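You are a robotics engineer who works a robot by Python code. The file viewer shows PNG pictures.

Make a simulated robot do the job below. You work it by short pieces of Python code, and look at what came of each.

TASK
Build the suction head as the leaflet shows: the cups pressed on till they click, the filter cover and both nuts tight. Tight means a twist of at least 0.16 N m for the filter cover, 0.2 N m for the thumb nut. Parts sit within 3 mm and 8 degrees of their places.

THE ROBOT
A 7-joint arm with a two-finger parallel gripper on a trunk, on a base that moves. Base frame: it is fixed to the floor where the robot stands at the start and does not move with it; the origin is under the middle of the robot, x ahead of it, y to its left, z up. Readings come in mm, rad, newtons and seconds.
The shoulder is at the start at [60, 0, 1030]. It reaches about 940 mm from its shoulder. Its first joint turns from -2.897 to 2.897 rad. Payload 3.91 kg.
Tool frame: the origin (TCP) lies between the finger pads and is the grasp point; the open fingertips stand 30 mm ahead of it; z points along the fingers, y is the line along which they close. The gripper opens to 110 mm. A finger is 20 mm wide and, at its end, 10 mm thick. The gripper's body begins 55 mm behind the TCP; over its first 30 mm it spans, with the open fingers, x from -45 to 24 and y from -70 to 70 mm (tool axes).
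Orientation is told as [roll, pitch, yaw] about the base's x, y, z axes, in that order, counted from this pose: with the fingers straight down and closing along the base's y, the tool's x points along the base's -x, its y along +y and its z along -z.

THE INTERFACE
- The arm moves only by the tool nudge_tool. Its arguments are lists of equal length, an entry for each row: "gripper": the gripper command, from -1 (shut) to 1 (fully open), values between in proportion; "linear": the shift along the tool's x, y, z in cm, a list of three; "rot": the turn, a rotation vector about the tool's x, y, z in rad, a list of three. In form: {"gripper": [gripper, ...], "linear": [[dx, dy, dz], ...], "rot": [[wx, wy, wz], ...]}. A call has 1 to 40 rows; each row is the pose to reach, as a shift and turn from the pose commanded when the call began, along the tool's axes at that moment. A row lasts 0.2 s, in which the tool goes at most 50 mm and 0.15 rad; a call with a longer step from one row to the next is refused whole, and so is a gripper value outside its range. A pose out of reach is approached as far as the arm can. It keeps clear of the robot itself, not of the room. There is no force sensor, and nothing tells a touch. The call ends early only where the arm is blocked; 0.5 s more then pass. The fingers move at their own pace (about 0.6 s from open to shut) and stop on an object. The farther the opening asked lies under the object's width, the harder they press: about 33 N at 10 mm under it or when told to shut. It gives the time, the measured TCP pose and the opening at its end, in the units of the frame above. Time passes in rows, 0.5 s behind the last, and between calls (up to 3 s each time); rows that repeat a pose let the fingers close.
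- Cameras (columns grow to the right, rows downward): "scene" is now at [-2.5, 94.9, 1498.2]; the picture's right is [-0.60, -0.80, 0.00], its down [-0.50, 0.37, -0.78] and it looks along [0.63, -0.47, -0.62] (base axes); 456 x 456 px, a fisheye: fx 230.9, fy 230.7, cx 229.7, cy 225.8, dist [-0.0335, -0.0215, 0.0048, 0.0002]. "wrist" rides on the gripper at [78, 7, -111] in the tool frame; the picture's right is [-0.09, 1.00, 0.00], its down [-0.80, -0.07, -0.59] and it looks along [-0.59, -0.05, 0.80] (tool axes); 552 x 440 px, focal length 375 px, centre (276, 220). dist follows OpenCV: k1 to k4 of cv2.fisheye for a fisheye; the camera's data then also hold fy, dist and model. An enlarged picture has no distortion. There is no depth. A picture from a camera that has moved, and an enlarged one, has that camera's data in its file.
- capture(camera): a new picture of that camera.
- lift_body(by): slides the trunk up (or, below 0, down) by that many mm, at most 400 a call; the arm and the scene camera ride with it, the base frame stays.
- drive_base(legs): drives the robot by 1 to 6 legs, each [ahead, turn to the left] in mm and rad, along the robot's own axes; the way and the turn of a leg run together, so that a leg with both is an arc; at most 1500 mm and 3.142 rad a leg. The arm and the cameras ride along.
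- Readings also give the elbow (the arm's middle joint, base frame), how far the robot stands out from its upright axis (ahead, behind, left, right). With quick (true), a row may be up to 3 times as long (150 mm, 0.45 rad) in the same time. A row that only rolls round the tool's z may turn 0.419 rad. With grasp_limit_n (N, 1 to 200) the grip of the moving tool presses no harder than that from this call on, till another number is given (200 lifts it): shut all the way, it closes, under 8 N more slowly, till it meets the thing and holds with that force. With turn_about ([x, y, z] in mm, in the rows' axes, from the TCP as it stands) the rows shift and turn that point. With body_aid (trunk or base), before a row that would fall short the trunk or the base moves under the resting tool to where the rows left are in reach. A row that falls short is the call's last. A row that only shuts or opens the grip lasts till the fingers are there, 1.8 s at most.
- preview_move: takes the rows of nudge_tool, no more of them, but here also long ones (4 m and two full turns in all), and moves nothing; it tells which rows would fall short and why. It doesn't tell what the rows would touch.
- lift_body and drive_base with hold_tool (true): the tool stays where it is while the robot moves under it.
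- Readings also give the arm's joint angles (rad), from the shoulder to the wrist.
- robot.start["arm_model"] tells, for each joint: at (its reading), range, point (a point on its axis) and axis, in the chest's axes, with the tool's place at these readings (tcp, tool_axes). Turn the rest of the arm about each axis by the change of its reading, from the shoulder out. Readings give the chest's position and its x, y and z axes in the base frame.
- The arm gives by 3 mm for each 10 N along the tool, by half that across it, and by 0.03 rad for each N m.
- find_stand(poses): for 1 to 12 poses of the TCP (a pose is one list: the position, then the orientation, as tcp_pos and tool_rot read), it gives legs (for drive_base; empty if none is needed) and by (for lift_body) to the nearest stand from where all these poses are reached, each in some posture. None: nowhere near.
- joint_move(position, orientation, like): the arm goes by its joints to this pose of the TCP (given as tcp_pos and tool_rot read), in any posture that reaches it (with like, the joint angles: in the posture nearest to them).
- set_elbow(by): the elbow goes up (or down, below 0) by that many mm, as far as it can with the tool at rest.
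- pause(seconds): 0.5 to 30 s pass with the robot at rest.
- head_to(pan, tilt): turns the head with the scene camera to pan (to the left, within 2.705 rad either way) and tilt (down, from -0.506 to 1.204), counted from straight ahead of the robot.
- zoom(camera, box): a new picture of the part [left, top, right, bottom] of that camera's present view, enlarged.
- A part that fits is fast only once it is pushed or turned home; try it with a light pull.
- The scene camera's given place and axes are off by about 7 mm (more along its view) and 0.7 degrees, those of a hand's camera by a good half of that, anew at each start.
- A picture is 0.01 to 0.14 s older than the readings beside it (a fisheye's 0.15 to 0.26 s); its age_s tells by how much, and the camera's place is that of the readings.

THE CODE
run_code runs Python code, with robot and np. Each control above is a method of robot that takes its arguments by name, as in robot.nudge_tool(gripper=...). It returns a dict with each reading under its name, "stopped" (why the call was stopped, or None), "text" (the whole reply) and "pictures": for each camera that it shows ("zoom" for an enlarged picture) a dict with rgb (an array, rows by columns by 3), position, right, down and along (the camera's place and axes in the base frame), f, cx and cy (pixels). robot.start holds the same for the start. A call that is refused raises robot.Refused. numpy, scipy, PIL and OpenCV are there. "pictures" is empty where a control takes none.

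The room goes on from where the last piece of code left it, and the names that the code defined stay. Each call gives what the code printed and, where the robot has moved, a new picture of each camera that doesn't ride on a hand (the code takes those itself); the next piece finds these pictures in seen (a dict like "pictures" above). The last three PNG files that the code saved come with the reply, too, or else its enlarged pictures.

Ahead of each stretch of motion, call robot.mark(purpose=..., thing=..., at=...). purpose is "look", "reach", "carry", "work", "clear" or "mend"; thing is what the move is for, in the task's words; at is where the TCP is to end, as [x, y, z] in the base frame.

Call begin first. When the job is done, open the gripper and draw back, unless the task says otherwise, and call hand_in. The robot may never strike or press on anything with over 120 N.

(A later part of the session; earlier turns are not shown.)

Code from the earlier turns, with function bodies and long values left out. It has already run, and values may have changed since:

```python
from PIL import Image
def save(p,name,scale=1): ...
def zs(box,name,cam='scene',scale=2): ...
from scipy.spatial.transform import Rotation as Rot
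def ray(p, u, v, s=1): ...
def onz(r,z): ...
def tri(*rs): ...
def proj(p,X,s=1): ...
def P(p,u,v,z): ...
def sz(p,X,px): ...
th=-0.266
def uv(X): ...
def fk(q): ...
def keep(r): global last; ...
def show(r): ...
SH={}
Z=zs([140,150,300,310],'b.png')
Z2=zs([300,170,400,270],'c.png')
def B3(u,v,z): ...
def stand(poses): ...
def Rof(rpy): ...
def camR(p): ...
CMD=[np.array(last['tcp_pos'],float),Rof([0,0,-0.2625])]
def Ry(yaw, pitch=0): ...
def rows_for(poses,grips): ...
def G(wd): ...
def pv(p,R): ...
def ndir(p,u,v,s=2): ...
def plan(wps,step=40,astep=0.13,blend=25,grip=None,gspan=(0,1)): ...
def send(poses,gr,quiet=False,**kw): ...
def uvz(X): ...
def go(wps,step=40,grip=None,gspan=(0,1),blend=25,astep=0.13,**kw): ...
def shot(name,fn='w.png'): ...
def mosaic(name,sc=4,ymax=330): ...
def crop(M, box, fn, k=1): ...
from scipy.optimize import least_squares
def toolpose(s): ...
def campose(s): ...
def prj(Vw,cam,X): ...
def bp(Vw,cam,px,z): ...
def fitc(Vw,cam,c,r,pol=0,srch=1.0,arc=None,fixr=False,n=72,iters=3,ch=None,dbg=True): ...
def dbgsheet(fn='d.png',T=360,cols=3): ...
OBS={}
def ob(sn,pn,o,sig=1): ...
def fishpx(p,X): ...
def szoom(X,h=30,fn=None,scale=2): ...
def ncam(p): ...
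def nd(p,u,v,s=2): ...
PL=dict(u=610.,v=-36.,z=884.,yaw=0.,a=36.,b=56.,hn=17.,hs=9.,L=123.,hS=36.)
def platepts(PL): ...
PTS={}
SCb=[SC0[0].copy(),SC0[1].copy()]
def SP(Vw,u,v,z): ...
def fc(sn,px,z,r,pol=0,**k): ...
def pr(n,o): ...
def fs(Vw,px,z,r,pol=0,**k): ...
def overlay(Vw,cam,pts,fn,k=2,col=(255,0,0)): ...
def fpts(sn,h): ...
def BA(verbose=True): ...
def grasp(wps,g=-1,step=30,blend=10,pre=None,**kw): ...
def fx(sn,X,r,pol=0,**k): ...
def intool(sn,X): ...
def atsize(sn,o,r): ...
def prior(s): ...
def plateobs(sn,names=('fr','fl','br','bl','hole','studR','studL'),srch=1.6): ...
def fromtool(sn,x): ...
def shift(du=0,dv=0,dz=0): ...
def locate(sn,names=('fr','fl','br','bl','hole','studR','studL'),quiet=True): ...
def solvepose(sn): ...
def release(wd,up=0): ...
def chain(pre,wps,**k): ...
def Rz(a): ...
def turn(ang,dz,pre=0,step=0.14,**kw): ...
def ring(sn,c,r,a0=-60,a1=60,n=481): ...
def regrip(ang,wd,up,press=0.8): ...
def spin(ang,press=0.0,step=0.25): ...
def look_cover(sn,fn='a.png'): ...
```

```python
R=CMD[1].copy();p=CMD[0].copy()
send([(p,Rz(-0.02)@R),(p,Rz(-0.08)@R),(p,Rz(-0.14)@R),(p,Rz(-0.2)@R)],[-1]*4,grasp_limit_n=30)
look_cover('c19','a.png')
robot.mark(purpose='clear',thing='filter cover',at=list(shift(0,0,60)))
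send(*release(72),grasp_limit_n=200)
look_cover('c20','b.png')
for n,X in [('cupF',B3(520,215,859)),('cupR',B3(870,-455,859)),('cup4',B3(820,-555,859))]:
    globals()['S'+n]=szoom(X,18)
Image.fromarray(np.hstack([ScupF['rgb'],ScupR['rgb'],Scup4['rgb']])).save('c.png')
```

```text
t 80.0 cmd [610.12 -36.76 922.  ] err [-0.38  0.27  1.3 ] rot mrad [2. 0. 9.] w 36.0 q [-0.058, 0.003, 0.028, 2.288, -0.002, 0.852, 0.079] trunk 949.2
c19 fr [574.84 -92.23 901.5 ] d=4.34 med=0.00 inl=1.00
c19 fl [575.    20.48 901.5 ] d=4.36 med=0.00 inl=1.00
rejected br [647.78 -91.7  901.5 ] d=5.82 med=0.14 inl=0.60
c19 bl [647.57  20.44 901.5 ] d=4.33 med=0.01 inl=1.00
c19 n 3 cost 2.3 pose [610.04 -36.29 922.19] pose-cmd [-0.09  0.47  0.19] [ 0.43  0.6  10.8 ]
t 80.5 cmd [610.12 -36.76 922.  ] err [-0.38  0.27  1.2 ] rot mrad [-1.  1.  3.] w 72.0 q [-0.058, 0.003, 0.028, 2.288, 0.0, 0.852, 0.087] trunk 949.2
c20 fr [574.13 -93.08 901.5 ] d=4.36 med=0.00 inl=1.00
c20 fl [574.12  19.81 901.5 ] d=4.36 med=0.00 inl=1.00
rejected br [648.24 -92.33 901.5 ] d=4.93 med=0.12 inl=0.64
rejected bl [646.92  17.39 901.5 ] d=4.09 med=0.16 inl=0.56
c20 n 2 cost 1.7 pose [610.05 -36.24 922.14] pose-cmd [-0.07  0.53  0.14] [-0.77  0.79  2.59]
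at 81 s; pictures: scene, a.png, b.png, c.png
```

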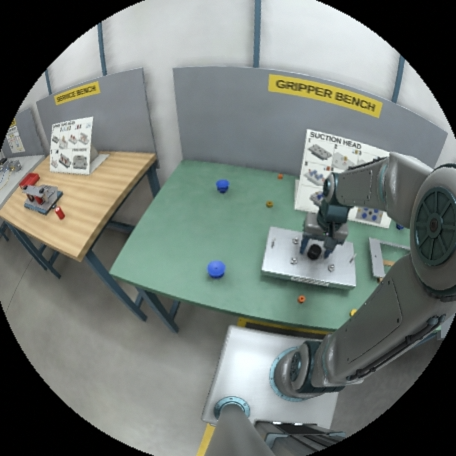

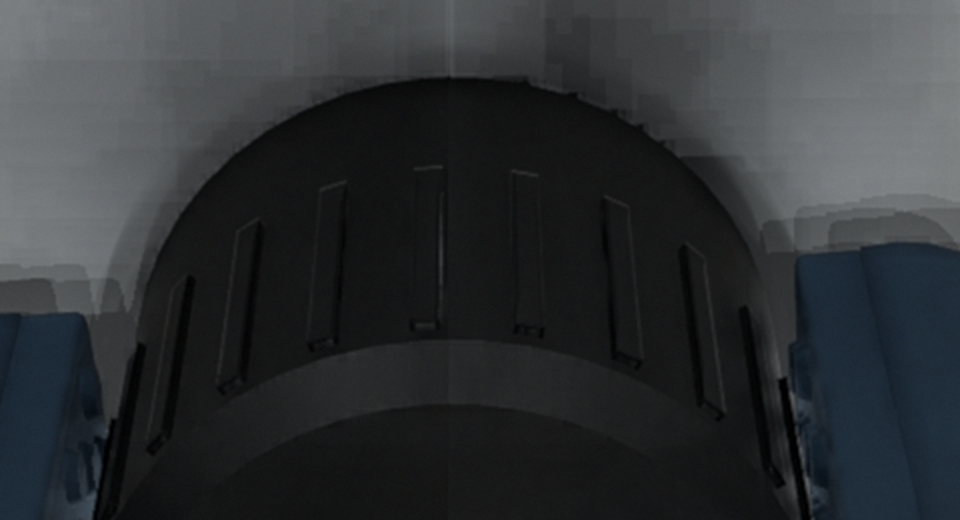

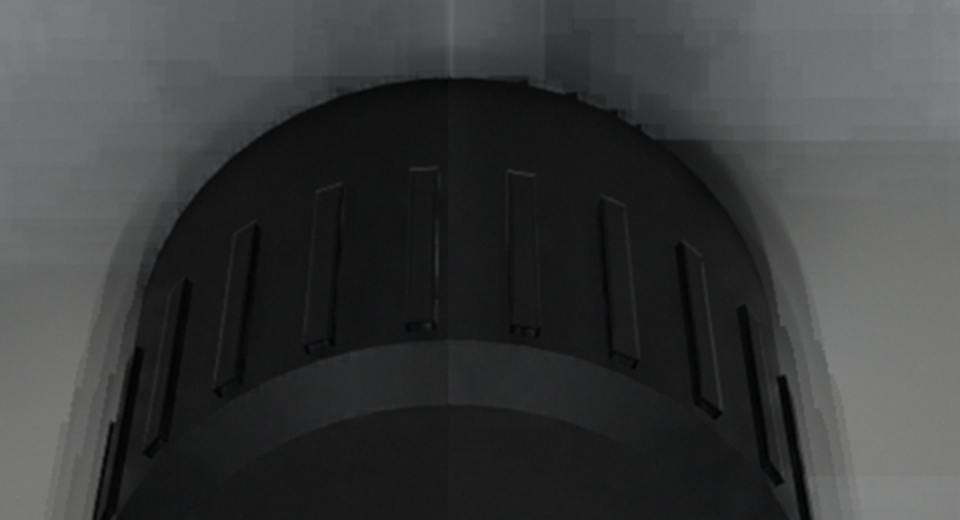

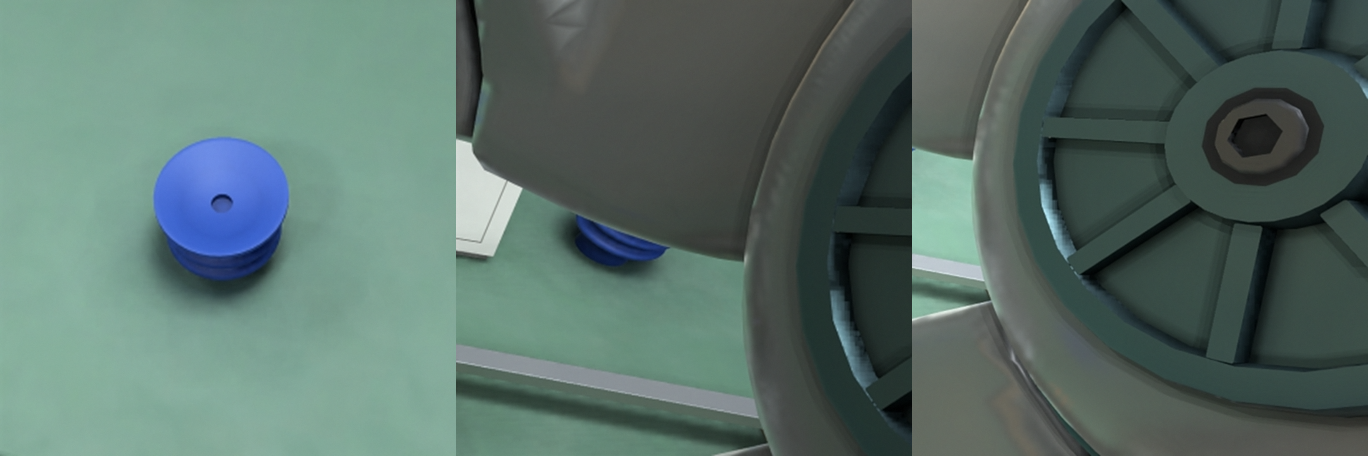

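```python
o=fitc(ScupF,SCb,bp(ScupF,SCb,[221.5,197],859.3)[0],25,0,srch=2,arc=(-110,110),dbg=False);pr('cupF',o);PTS['cupF']=o['c']
c=uvz(CMD[0]);cl=uvz(PTS['cupL'])
robot.mark(purpose='reach',thing='cup',at=list(B3(cl[0],cl[1],869)))
poses,gr=plan([(B3(c[0],c[1],975),Ry(0)),(B3(c[0]+40,c[1]+50,985),Ry(0)),(B3(cl[0]-15,cl[1]-20,935),Ry(0)),(B3(cl[0],cl[1],915),Ry(0)),(B3(cl[0],cl[1],900),Ry(0))],blend=18)
send(poses+[poses[-1]],gr+[gr[-1]])
s=shot('a1');M=mosaic('a1')
def cupfit(sn,X,yaw=0,dbg=True,srch=3):
    a=np.degrees(yaw)
    o=fx(sn,X,25,0,srch=srch,arc=(a-75,a+75),dbg=False)
    o=fx(sn,o['c'],o['r'],0,srch=0.5,arc=[(a-75,a+75),(a+120,a+240)],dbg=dbg)
    o['X']=atsize(sn,o,25);print(sn,'lip',uvz(o['X']),'tool',intool(sn,o['X']),'med %.2f inl %.2f'%(o['med'],o['inl']))
    return o
o=cupfit('a1',PTS['cupL']);dbgsheet(T=600)
Sz=szoom(PTS['cupL'],16,'b.png')
```

```text
cupF [519.93 224.68 859.3 ] d=50.00 med=0.02 inl=0.95
t 83.9 cmd [878.89 306.68 900.  ] err [ 3.   -0.38  0.2 ] rot mrad [-3.  1.  1.] w 72.0 q [-0.529, 1.066, 0.084, 0.599, -0.075, 1.48, 0.579] trunk 950.8
a1 lip [879.32 306.98 859.03] tool [ 2.1   0.46 41.9 ] med 0.02 inl 0.94
at 84 s; pictures: scene, w.png, d.png, b.png
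```

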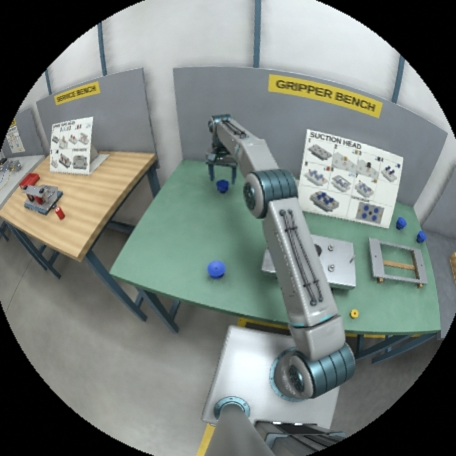

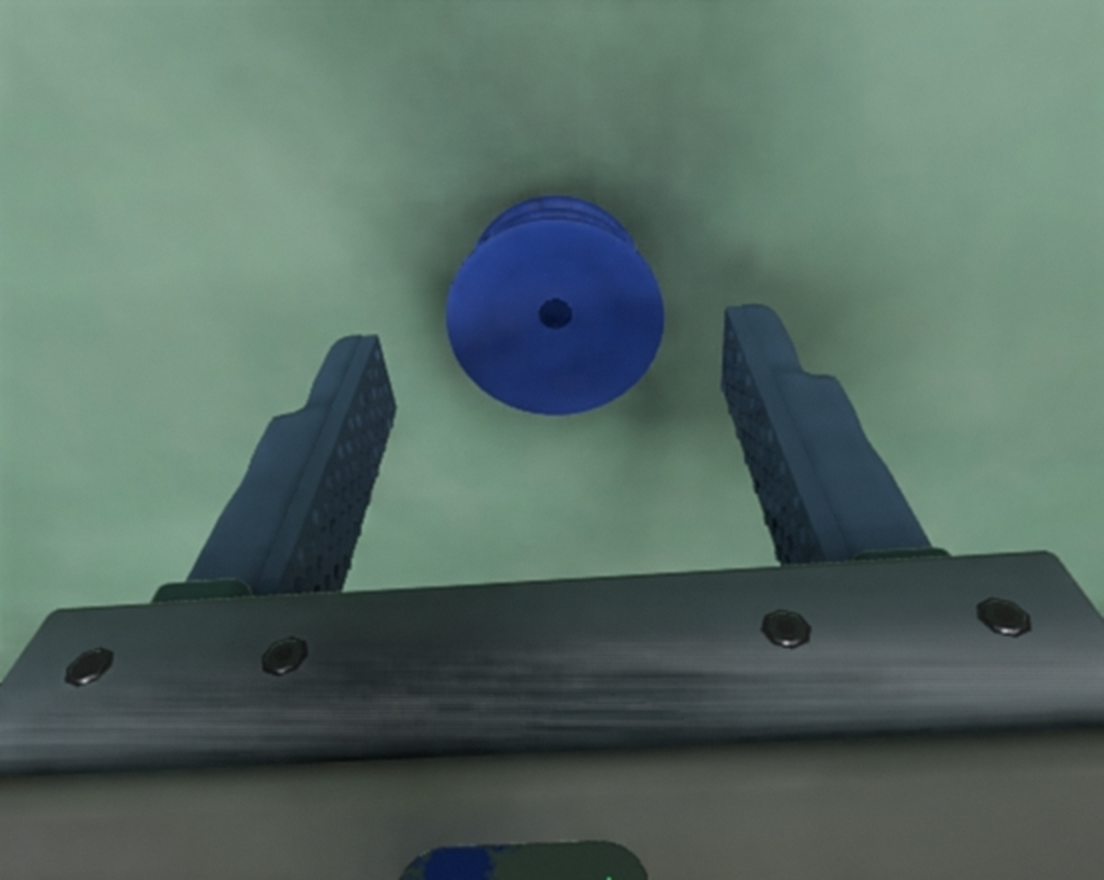

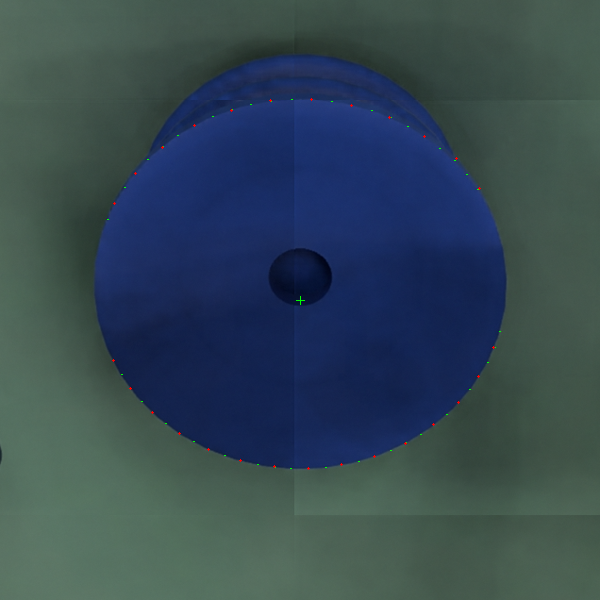

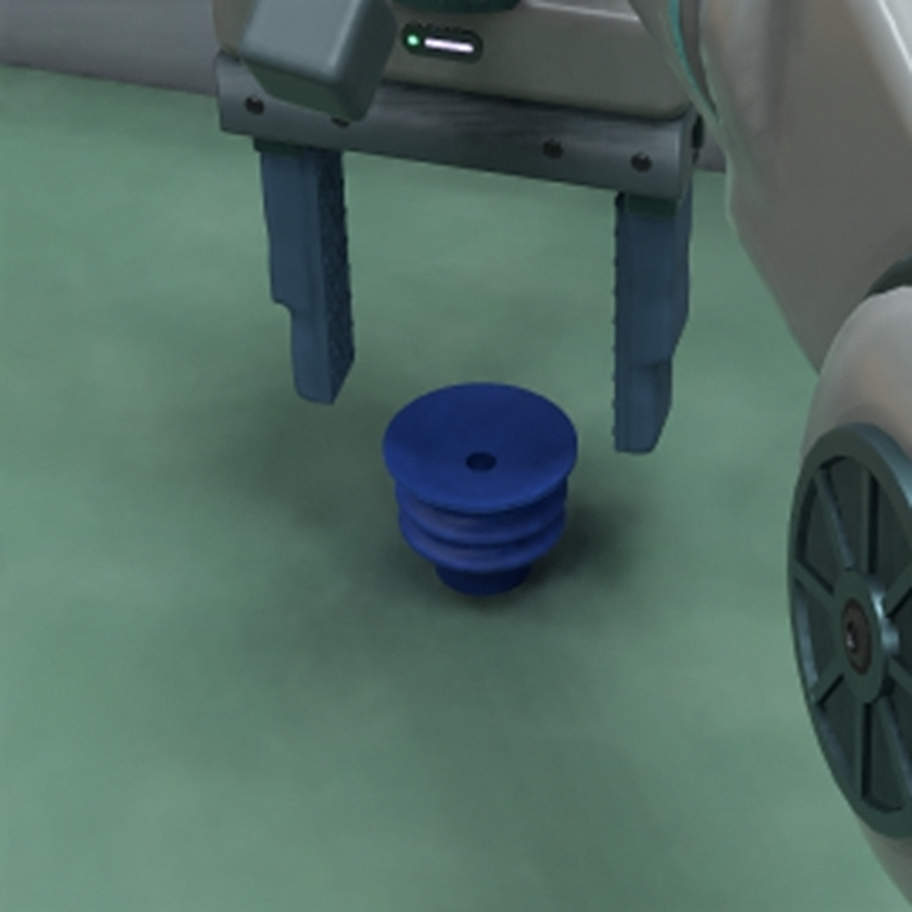

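```python
Xl=o['X']
for dz in [20,23,26]:
    ob_=fx('a1',Xl-[0,0,dz],22,0,srch=2.0,arc=(125,235),dbg=False);print(dz,uvz(ob_['c']-Xl),ob_['r'],ob_['med'])
for dz in [4,6,8]:
    oh=fx('a1',Xl-[0,0,dz],3.8,1,srch=1.5,dbg=False);print(dz,uvz(oh['c']-Xl),oh['r'],oh['med'])
grasp([(shift(-1.7,.5,-12),Ry(0)),(shift(-1.7,.5,-32),Ry(0))],step=18,blend=5)
s=shot('a2');M=mosaic('a2')
o=cupfit('a2',Xl);dbgsheet(T=600)
```

```text
20 [ -1.89   0.16 -20.  ] 21.351304436723417 0.01838409982810063
23 [ -0.52   0.03 -23.  ] 21.72012713289594 0.019111200234846137
26 [  0.86  -0.09 -26.  ] 22.090864911791773 0.01967761100583232
4 [-0.99  0.08 -4.  ] 3.92200618838307 0.009786924068334368
6 [ 0.04 -0.01 -6.  ] 3.9717302048209873 0.009978038554056434
8 [ 1.06 -0.11 -8.  ] 4.021456531893086 0.01026124715688237
t 85.9 cmd [877.19 307.18 868.  ] err [-0.41  1.15 -1.2 ] rot mrad [-3. -0.  1.] w 46.8 q [-0.531, 1.059, 0.084, 0.707, -0.073, 1.379, 0.588] trunk 950.8
a2 lip [877.46 308.32 858.78] tool [-0.68 -0.16  9.29] med 0.03 inl 0.86
at 86 s; pictures: scene, w.png, d.png
```

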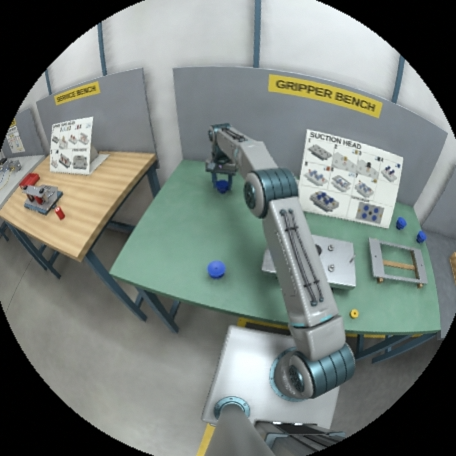

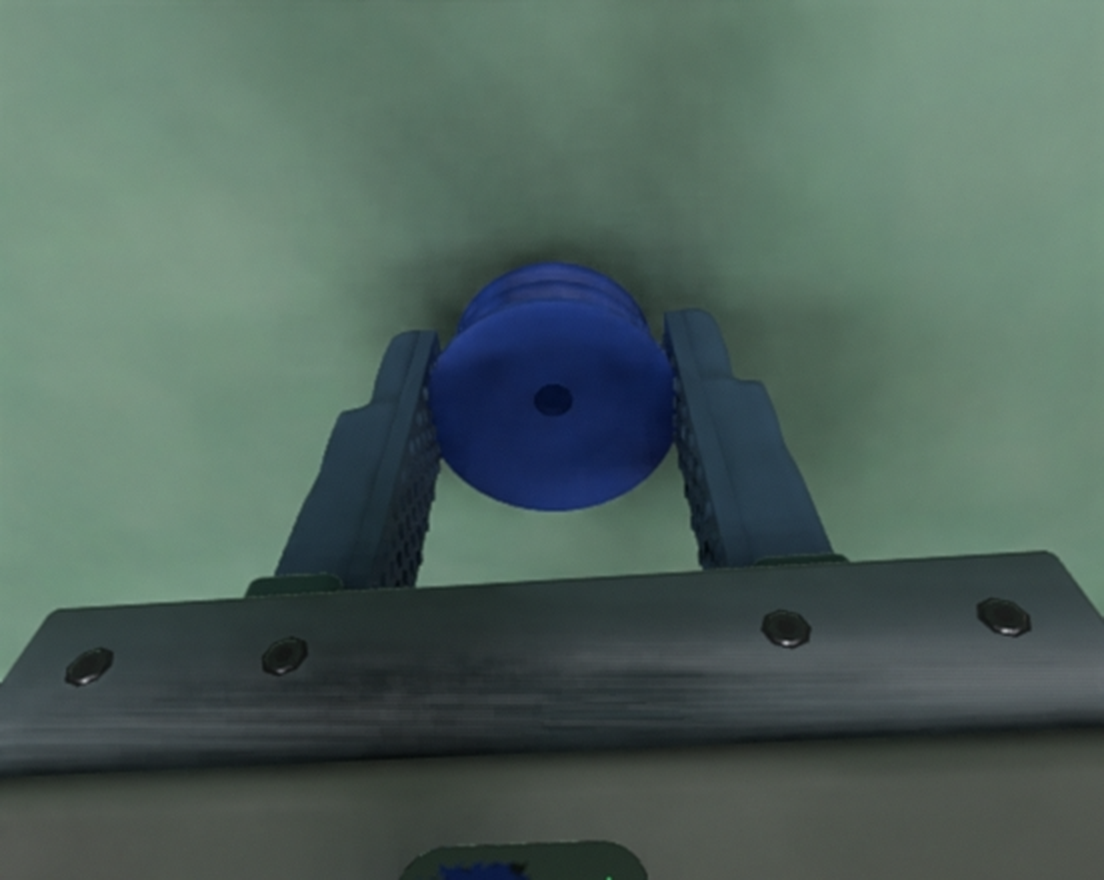

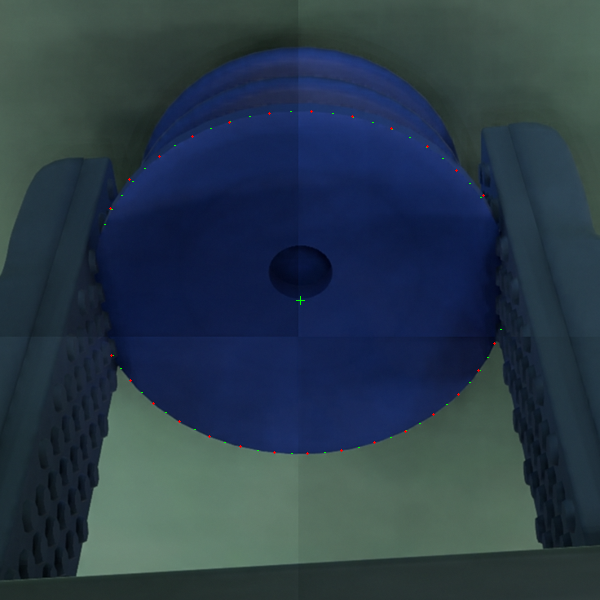

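```python
def cupstate(sn,guess=(0,0,9.5),dbg=False):
    p,R=toolpose(SH[sn]);yaw=np.arctan2(-R[1,0],-R[0,0])-th;a=np.degrees(yaw)
    o=cupfit(sn,fromtool(sn,guess),yaw,dbg=dbg,srch=2.5);X=o['X']
    b=fx(sn,X-[0,0,24.1],21.85,0,srch=2.0,arc=(a+128,a+232),fixr=True,dbg=dbg)
    h=fx(sn,X-[0,0,5.93],3.97,1,srch=1.0,dbg=dbg)
    bot=X+(b['c']-X)*40/24.1
    print('   bellows off',uvz(b['c']-X)[:2],'med %.2f'%b['med'],'hole off',uvz(h['c']-X)[:2],'bottom in tool',intool(sn,bot))
    SH[sn]['cup']=(X,bot);return X,bot
cupstate('a2')
def carry_cup(nip,z=963,via=None):
    c=uvz(CMD[0]);n=uvz(PTS[nip]);d=(n-c)[:2];d/=np.linalg.norm(d)
    wps=via or [(B3(c[0]+8*d[0],c[1]+8*d[1],940),Ry(0)),(B3(n[0]-130*d[0],n[1]-130*d[1],1000),Ry(0))]
    wps=wps+[(B3(n[0]-25*d[0],n[1]-25*d[1],1000),Ry(0)),(B3(n[0],n[1],985),Ry(0)),(B3(n[0],n[1],z+6),Ry(0))]
    poses,gr=plan(wps,blend=18)
    poses+=[(B3(n[0],n[1],z+2),Ry(0)),(B3(n[0],n[1],z),Ry(0))];gr+=[-1,-1]
    robot.mark(purpose='carry',thing='cup',at=list(B3(n[0],n[1],940)))
    return send(poses,gr)
carry_cup('bl')
s=shot('a3');M=mosaic('a3');locate('a3',('br','studL','fr','fl'))
X,bot=cupstate('a3');print('bottom - nipple',uvz(bot-PTS['bl']))
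Sz=szoom(PTS['bl']+[0,0,15],16,'b.png')
```

```text
a2 lip [877.43 308.31 858.81] tool [-0.65 -0.17  9.26] med 0.03 inl 0.84
   bellows off [-0.12 -0.02] med 0.03 hole off [-0.02  0.04] bottom in tool [-0.48 -0.1  49.26]
t 89.4 cmd [646.58  19.64 963.  ] err [-0.74  0.03  1.6 ] rot mrad [-3.  1.  1.] w 46.8 q [-0.216, 0.052, 0.012, 2.094, -0.002, 0.995, 0.232] trunk 950.8
a3 br [646.89 -92.35 901.5 ] d=4.30 med=0.01 inl=1.00
a3 studL [610.71  85.96 923.41] d=4.01 med=0.01 inl=1.00
a3 n 2 cost 0.3 pose [646.48  19.78 963.74] pose-cmd [-0.1   0.14  0.74] [-1.64  1.94  1.03]
a3 lip [645.83  19.67 955.82] tool [ 0.64 -0.09  7.92] med 0.05 inl 0.92
   bellows off [ 0.61 -0.  ] med 0.03 hole off [0.37 0.05] bottom in tool [-0.45 -0.03 47.92]
bottom - nipple [ 0.26  0.03 14.31]
at 89 s; pictures: scene, w.png, b.png
```

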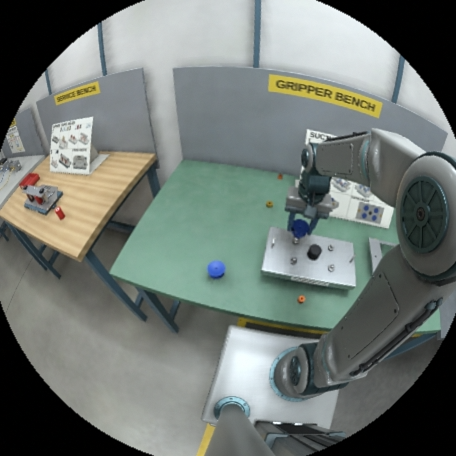

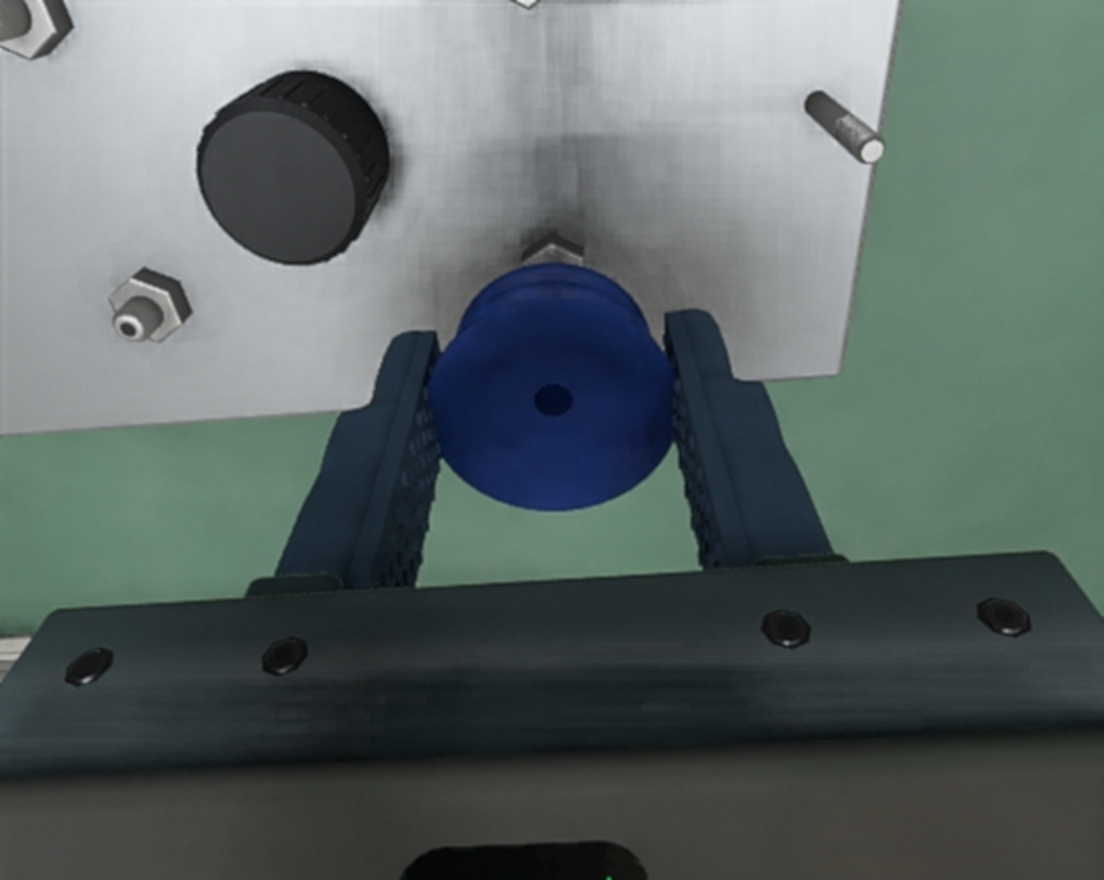

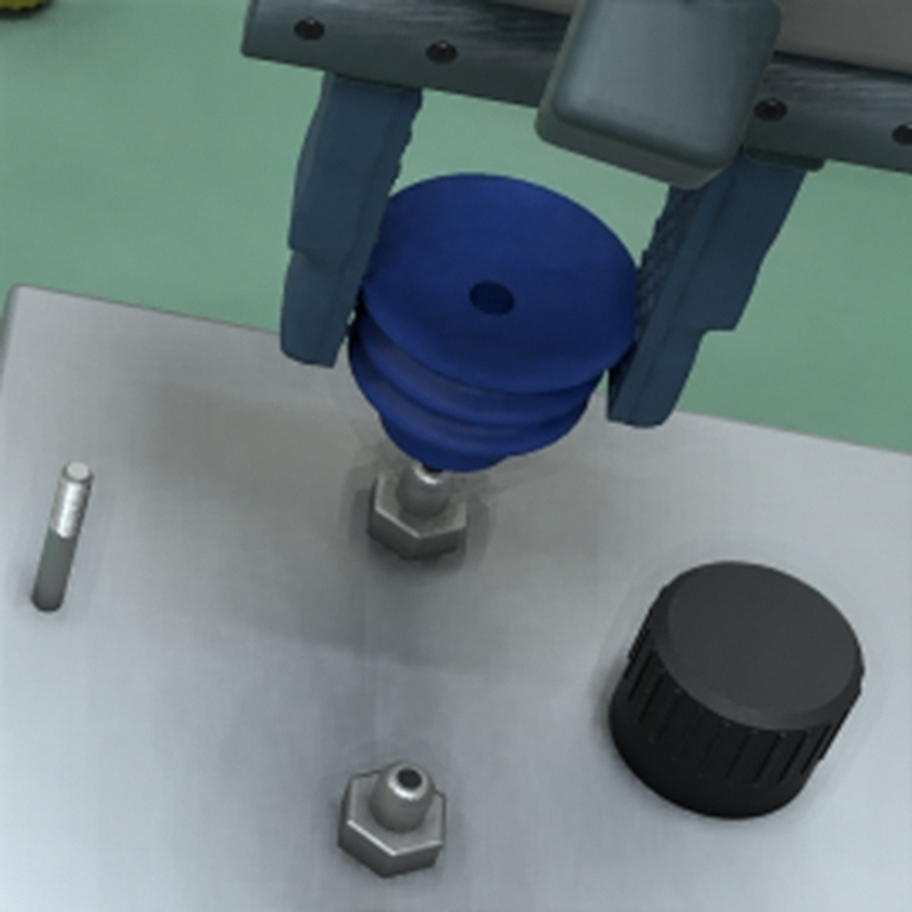

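```python
def c2(sn,box): 
    M=SH[sn]['M'];b=[x*2 for x in box];return M['rgb'][b[1]:b[3],b[0]:b[2]]
im=np.vstack([c2(k,[430,250,680,340]) for k in ['a2','a3']]).astype(float)
Image.fromarray(np.clip(im*2,0,255).astype(np.uint8)).resize((1000,720),Image.BICUBIC).save('a.png')
for sn in ['a1','a2','a3']:
    g=fromtool(sn,[-.6,0,9.3] if sn!='a1' else [2.1,.46,41.9])
    f=fx(sn,g,25,0,srch=1,arc=(-72,72),dbg=False);h=fx(sn,g-[0,0,5.93],3.97,1,srch=1,dbg=False);b=fx(sn,g-[0,0,24.1],21.85,0,srch=1.5,arc=(128,232),fixr=True,dbg=False)
    print(sn,'far',intool(sn,f['c']),round(f['r'],2),'hole',intool(sn,h['c']),round(h['r'],3),'bel',intool(sn,b['c']))
for dz in [29,30,31]:
    c=PTS['hole']+[0,0,dz];o=fx('a3',c,16.2,0,srch=1.0,arc=(60,230),dbg=False);print(dz,uvz(o['c']-c),o['r'],o['med'],o['inl'])
n=PTS['bl'];nk=fitc(Sz,SCb,fromtool('a3',[-.5,-.1,49.2]),12,0,srch=1.5,arc=(120,230));print('neck',uvz(nk['c']-n),nk['r'])
dbgsheet()
```

```text
a1 far [ 2.05  0.46 41.9 ] 24.96 hole [ 2.09  0.46 47.83] 3.97 bel [ 2.1   0.48 66.  ]
a2 far [-0.7  -0.18  9.3 ] 24.99 hole [-0.66 -0.11 15.23] 3.979 bel [-0.56 -0.13 33.4 ]
a3 far [-0.66 -0.17  9.3 ] 25.0 hole [-0.66 -0.12 15.23] 3.975 bel [-0.58 -0.12 33.4 ]
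29 [ 0.68 -0.88  0.  ] 16.21619476718811 0.008256649728700438 1.0
30 [ 0.38 -0.48  0.  ] 16.11673285981728 0.008263417350224955 1.0
31 [ 0.09 -0.08  0.  ] 16.017257228371932 0.00822468629720241 1.0
neck [ 1.22  0.17 13.04] 12.860402343771751
at 89 s; pictures: a.png, d.png
```

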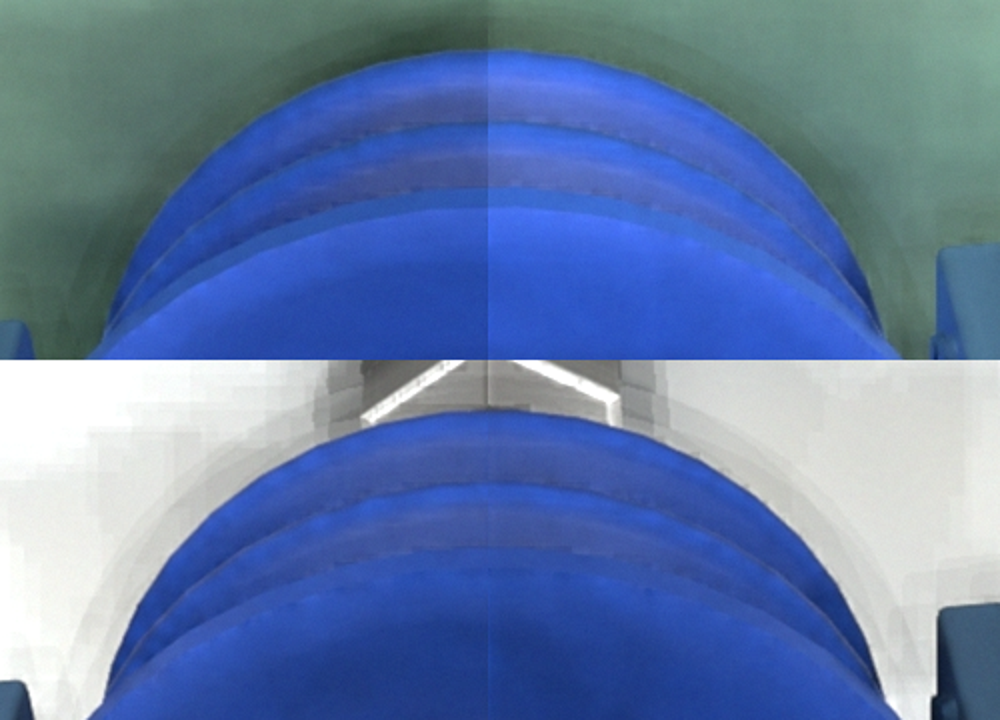

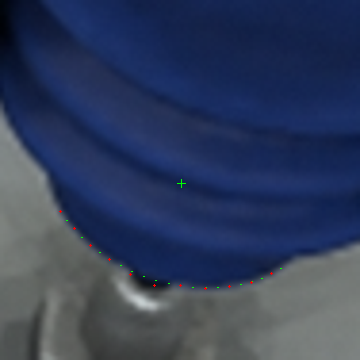

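```python
PTS['covtop']=PTS['hole']+[0,0,31.2]
def cupstate(sn,guess=(0,0,9.5),dbg=False):
    p,R=toolpose(SH[sn]);yaw=np.arctan2(-R[1,0],-R[0,0])-th;a=np.degrees(yaw)
    o=fx(sn,fromtool(sn,guess),25,0,srch=3,arc=(a-70,a+70),dbg=False)
    X=atsize(sn,o,25);o=fx(sn,X,25,0,srch=.6,arc=(a-70,a+70),dbg=dbg);X=atsize(sn,o,25)
    b=fx(sn,X-[0,0,24.1],21.85,0,srch=1.6,arc=(a+128,a+232),fixr=True,dbg=dbg)
    h=fx(sn,X-[0,0,5.93],3.97,1,srch=1.0,dbg=dbg)
    bot=X+(b['c']-X)*40/24.1
    print(sn,'lip',uvz(X),'tool',intool(sn,X),'inl %.2f'%o['inl'],'| bellows off',uvz(b['c']-X)[:2],'inl %.2f'%b['inl'],'hole off',uvz(h['c']-X)[:2],'r %.3f'%h['r'],'| bottom',uvz(bot))
    SH[sn]['cup']=(X,bot);return X,bot
SPEC=dict(fr=(2.15,1,None),fl=(2.15,1,None),br=(2.15,1,None),bl=(2.15,1,None),studR=(2,-1,None),studL=(2,-1,None),covtop=(16.0,0,'near'))
def plateobs(sn,names,srch=1.6):
    s=SH[sn];M=s['M'];cm=campose(s)
    for n in names:
        if n not in SPEC: continue
        r,pol,arc=SPEC[n]
        px=prj(M,cm,PTS[n])[0];m=r*M['f']/150
        if not(m<px[0]<M['rgb'].shape[1]-m and m<px[1]<M['rgb'].shape[0]-m): continue
        if arc:
            d=uvz(cm[0]-PTS[n]);a=np.degrees(np.arctan2(d[1],d[0]));arc=(a-85,a+85) if arc=='near' else (a+95,a+265)
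        o=fx(sn,PTS[n],r,pol,srch=srch if n!='covtop' else 1.2,arc=arc)
        o=fx(sn,o['c'],r,pol,srch=0.6,dbg=False,arc=arc)
        if o['inl']>0.85 and abs(o['r']-r)<0.1+0.015*r: OBS[(sn,n)]=(o['d'],1 if r<5 else 2,o['size']);print(n,end=' ')
def down(zs_,du=0,dv=0,g=-1):
    R=CMD[1].copy();return send([(shift(du,dv,-z),R) for z in zs_],[g]*len(zs_))
robot.mark(purpose='work',thing='cup',at=list(shift(0,0,-25)))
down([5,10,13,16,19,22,25,27,27],-0.3,0)
s=shot('a4',None);M=mosaic('a4');locate('a4',('br','studL','covtop'))
X,bot=cupstate('a4');print('bottom - nipple',uvz(bot-PTS['bl']))
Sz=szoom(PTS['bl']+[0,0,10],16,'b.png')
```

```text
t 91.2 cmd [646.28  19.64 936.  ] err [-0.33  0.79  3.7 ] rot mrad [-1. -0.  1.] w 46.8 q [-0.215, 0.086, 0.014, 2.133, -0.002, 0.925, 0.23] trunk 951.2
br studL covtop a4 n 3 cost 0.6 pose [646.16  19.77 940.48] pose-cmd [-0.12  0.13  4.48] [-0.16  0.47  0.99]
a4 lip [646.9   19.63 931.13] tool [-0.74 -0.14  9.34] inl 1.00 | bellows off [-0.16  0.02] inl 1.00 hole off [-0.04  0.02] r 3.978 | bottom [646.64  19.66 891.13]
bottom - nipple [  0.06   0.02 -10.37]
at 91 s; pictures: scene, b.png
```

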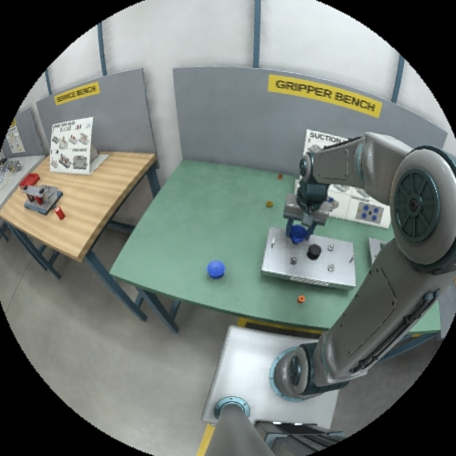

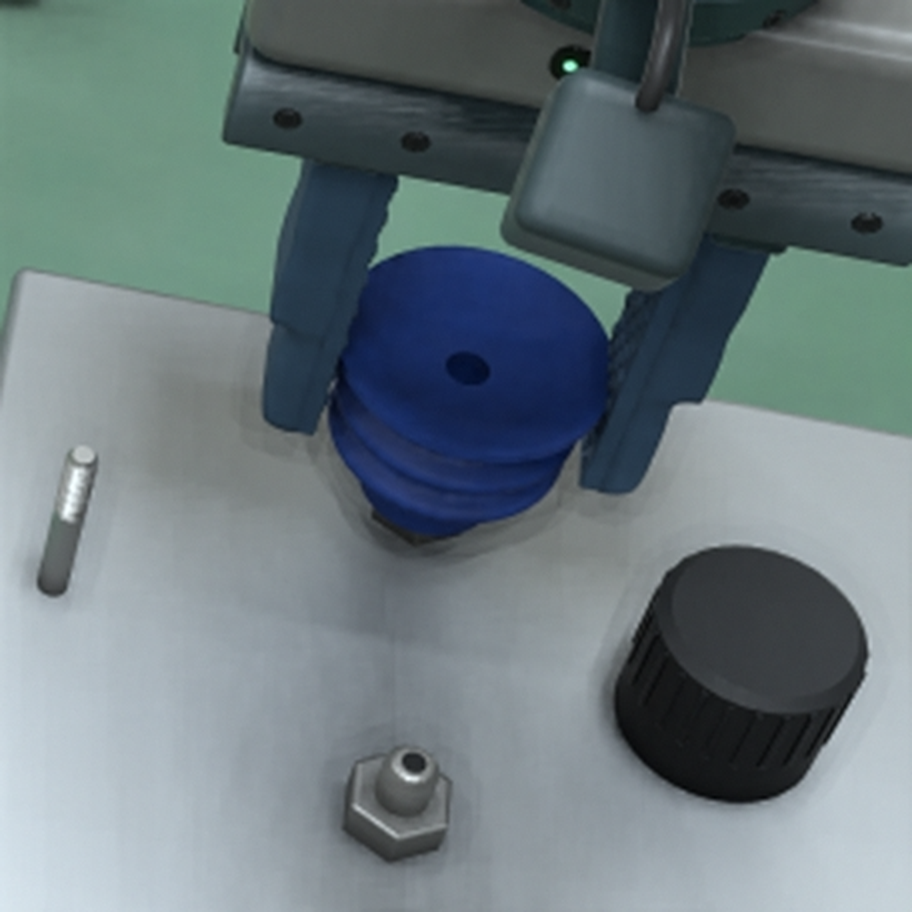

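```python
hx=np.array([(1030,49),(1094,84),(1087,165),(1016,205),(953,170),(958,96)])/1.2+[720,180]
for z in [5,6,7,8]: print(z,uvz(bp(SH['p1']['M'],campose(SH['p1']),hx,PL['z']+z).mean(0)-PTS['fl']))
hx=np.array([(220,633),(275,658),(274,710),(221,736),(171,711),(168,666)])/1.2+[720,180]
for z in [5,6,7,8]: print(z,uvz(bp(SH['p1']['M'],campose(SH['p1']),hx[[0,1,5]],PL['z']+z)[1:].mean(0)*2-bp(SH['p1']['M'],campose(SH['p1']),hx[0],PL['z']+z)[0]-PTS['br']))
down([2,4,6,6])
s=shot('a5',None);M=mosaic('a5');locate('a5',('br','studL','covtop'))
X,bot=cupstate('a5');print('bottom - plate',bot[2]-PL['z'])
```

```text
5 [  0.4    0.67 -12.89]
6 [  0.11   0.4  -11.89]
7 [ -0.19   0.13 -10.89]
8 [-0.48 -0.14 -9.89]
5 [  1.83  -1.07 -12.89]
6 [  1.23  -0.86 -11.89]
7 [  0.62  -0.64 -10.89]
8 [ 0.01 -0.43 -9.89]
t 92.1 cmd [646.28  19.64 930.  ] err [-0.33  0.79  9.6 ] rot mrad [ 0. -8.  3.] w 46.8 q [-0.215, 0.086, 0.014, 2.135, -0.003, 0.918, 0.23] trunk 951.2
br studL covtop a5 n 3 cost 1.4 pose [646.08  19.71 940.43] pose-cmd [-0.21  0.08 10.43] [ 0.53 -6.83  2.25]
a5 lip [646.95  19.6  931.14] tool [-0.81 -0.12  9.3 ] inl 1.00 | bellows off [-0.18  0.02] inl 1.00 hole off [-0.07  0.01] r 3.975 | bottom [646.65  19.63 891.14]
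bottom - plate 7.525548801476816
at 92 s; pictures: scene, 556_zoom.png, 557_zoom.png, 558_zoom.png
```

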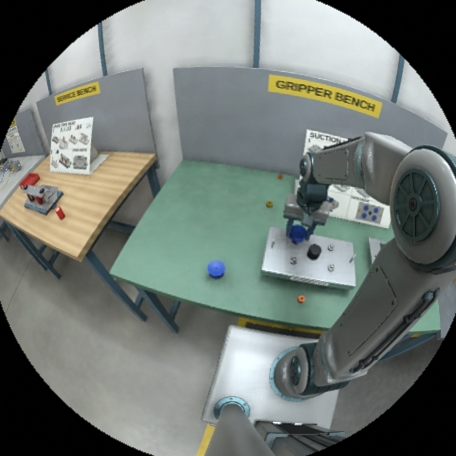

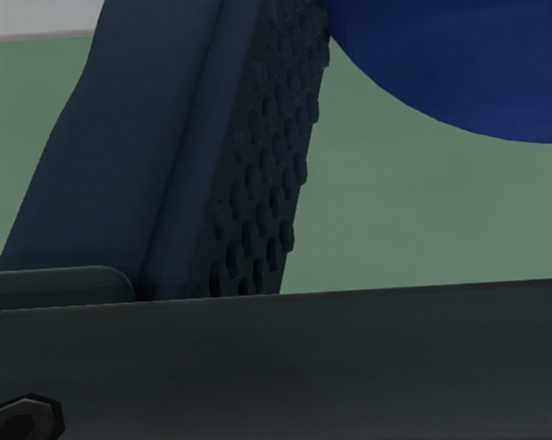

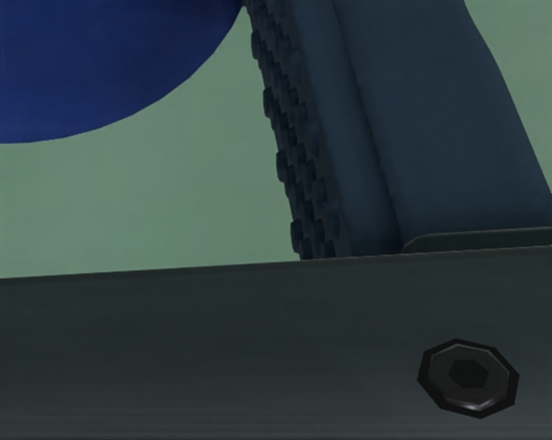

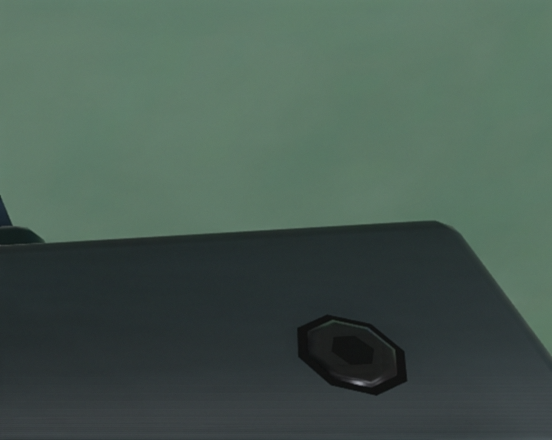

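```python
down([-6,-10,-12.3,-12.3])
s=shot('a6',None);M=mosaic('a6');locate('a6',('br','studL','covtop'))
X,bot=cupstate('a6');print('bottom - plate',bot[2]-PL['z'])
Sz=szoom(PTS['bl']+[0,0,10],16,'b.png')
```

```text
t 93.0 cmd [646.28  19.64 942.3 ] err [-0.31  0.69 -2.7 ] rot mrad [-1. -0.  2.] w 46.8 q [-0.215, 0.082, 0.014, 2.135, 0.0, 0.925, 0.227] trunk 950.2
br studL covtop a6 n 3 cost 0.8 pose [646.21  19.75 940.39] pose-cmd [-0.07  0.11 -1.91] [0.66 0.08 3.12]
a6 lip [646.91  19.63 931.14] tool [-0.7  -0.13  9.25] inl 1.00 | bellows off [-0.15  0.01] inl 1.00 hole off [-0.02  0.01] r 3.975 | bottom [646.66  19.65 891.14]
bottom - plate 7.524400935869494
at 93 s; pictures: scene, b.png
```

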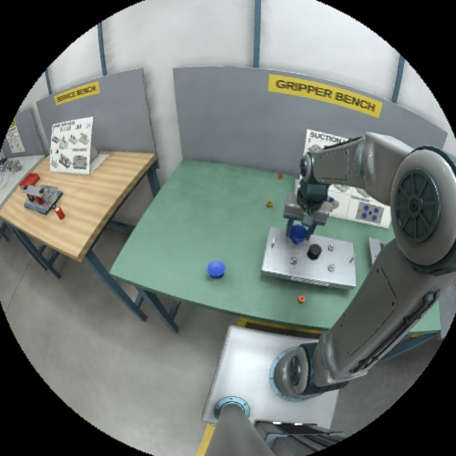

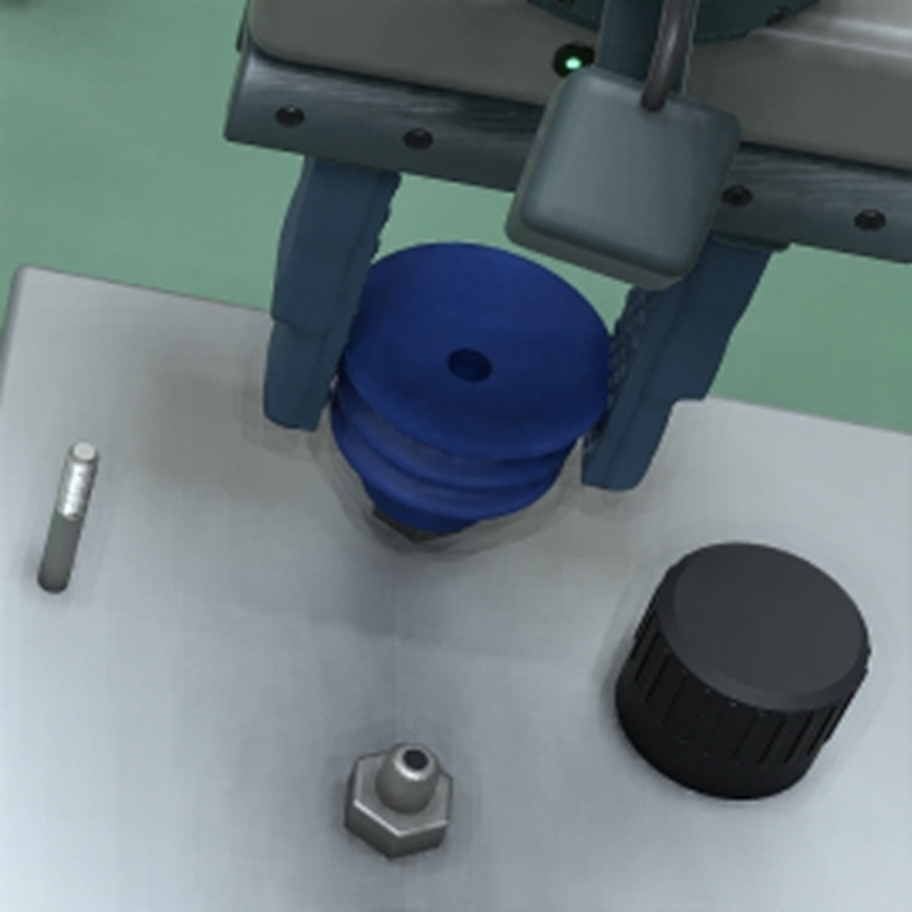

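```python
# calibrate the head picture of the earlier stand on points now known
PTS['spB']=bp(Sc,SCb,[740.5/2,217.5/2],837.)[0]
kn=[(Z,(605,563),'fl'),(Z,(814,548),'fr'),(Z,(586,459),'bl'),(Z,(781,444),'br'),(Z,(695,511),'sock'),(Z,(407,317),'nutB'),(Z,(134,274),'cupL'),(Z,(217,735),'cupF'),(Z,(473,495),'studL'),(Z2,(43,540),'studR')]
c0=ncam(Z)
def rs(x):
    cm=(c0[0]+x[:3],Rot.from_rotvec(x[3:]/1000).as_matrix()@c0[1])
    return np.r_[np.concatenate([(prj(Vw,cm,PTS[n])[0]*2-px)/1. for Vw,px,n in kn]),x[:3]/10,x[3:]/15]
o=least_squares(rs,np.zeros(6),loss='soft_l1');print(o.x,o.fun)
CZ=(c0[0]+o.x[:3],Rot.from_rotvec(o.x[3:]/1000).as_matrix()@c0[1])
def ZP(Vw,u,v,z): return uvz(bp(Vw,CZ,[(u+.5)/2,(v+.5)/2],z)[0])
print('cupR',ZP(Z2,342,240,859.3),'cup4',ZP(Z2,556,279,859.3))
print('leaflet front corners',ZP(Z,538,310,819.3),ZP(Z2,240,318,819.3),'rear left',ZP(Z,510,156,819.3))
print('wall',ZP(Z,0,168,819.3),ZP(Z,500,141,819.3),ZP(Z2,422,114,819.3))
print('spB',ZP(Z,427,156,837),uvz(PTS['spB']),'spF',ZP(Z,708,759,837),'edge',ZP(Z,900,898,819.3))
for z in (845,850): print('frame holes',ZP(Z2,191,512,z),ZP(Z2,618,478,z))
LT=szoom(B3(1000,0,1060),25,'a.png');LR=szoom(B3(900,-420,900),30,'b.png')
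```

```text
[-8.46  7.61 10.72  3.26  5.18 -2.12] [-0.13  2.13  0.6  -0.2   0.13  0.22  0.37  0.22  0.14  0.09  0.15 -0.26 -0.29  0.27 -0.15 -0.95 -0.27  0.04 -0.45 -0.51 -0.85  0.76  1.07  0.22
  0.35 -0.14]
cupR [ 880.61 -461.22  859.3 ] cup4 [ 830.95 -574.9   859.3 ]
leaflet front corners [856.07  22.4  819.3 ] [ 857.63 -399.34  819.3 ] rear left [1043.45   25.23  819.3 ]
wall [1068.93  446.13  819.3 ] [1065.19   31.68  819.3 ] [1065.53 -631.32  819.3 ]
spB [1025.95   94.33  837.  ] [1026.73   94.49  837.  ] spF [491.89 -26.27 837.  ] edge [ 418.27 -109.96  819.3 ]
frame holes [ 681.64 -285.88  845.  ] [ 682.27 -530.59  845.  ]
frame holes [ 677.68 -282.5   850.  ] [ 678.31 -525.06  850.  ]
at 93 s; pictures: a.png, b.png
```

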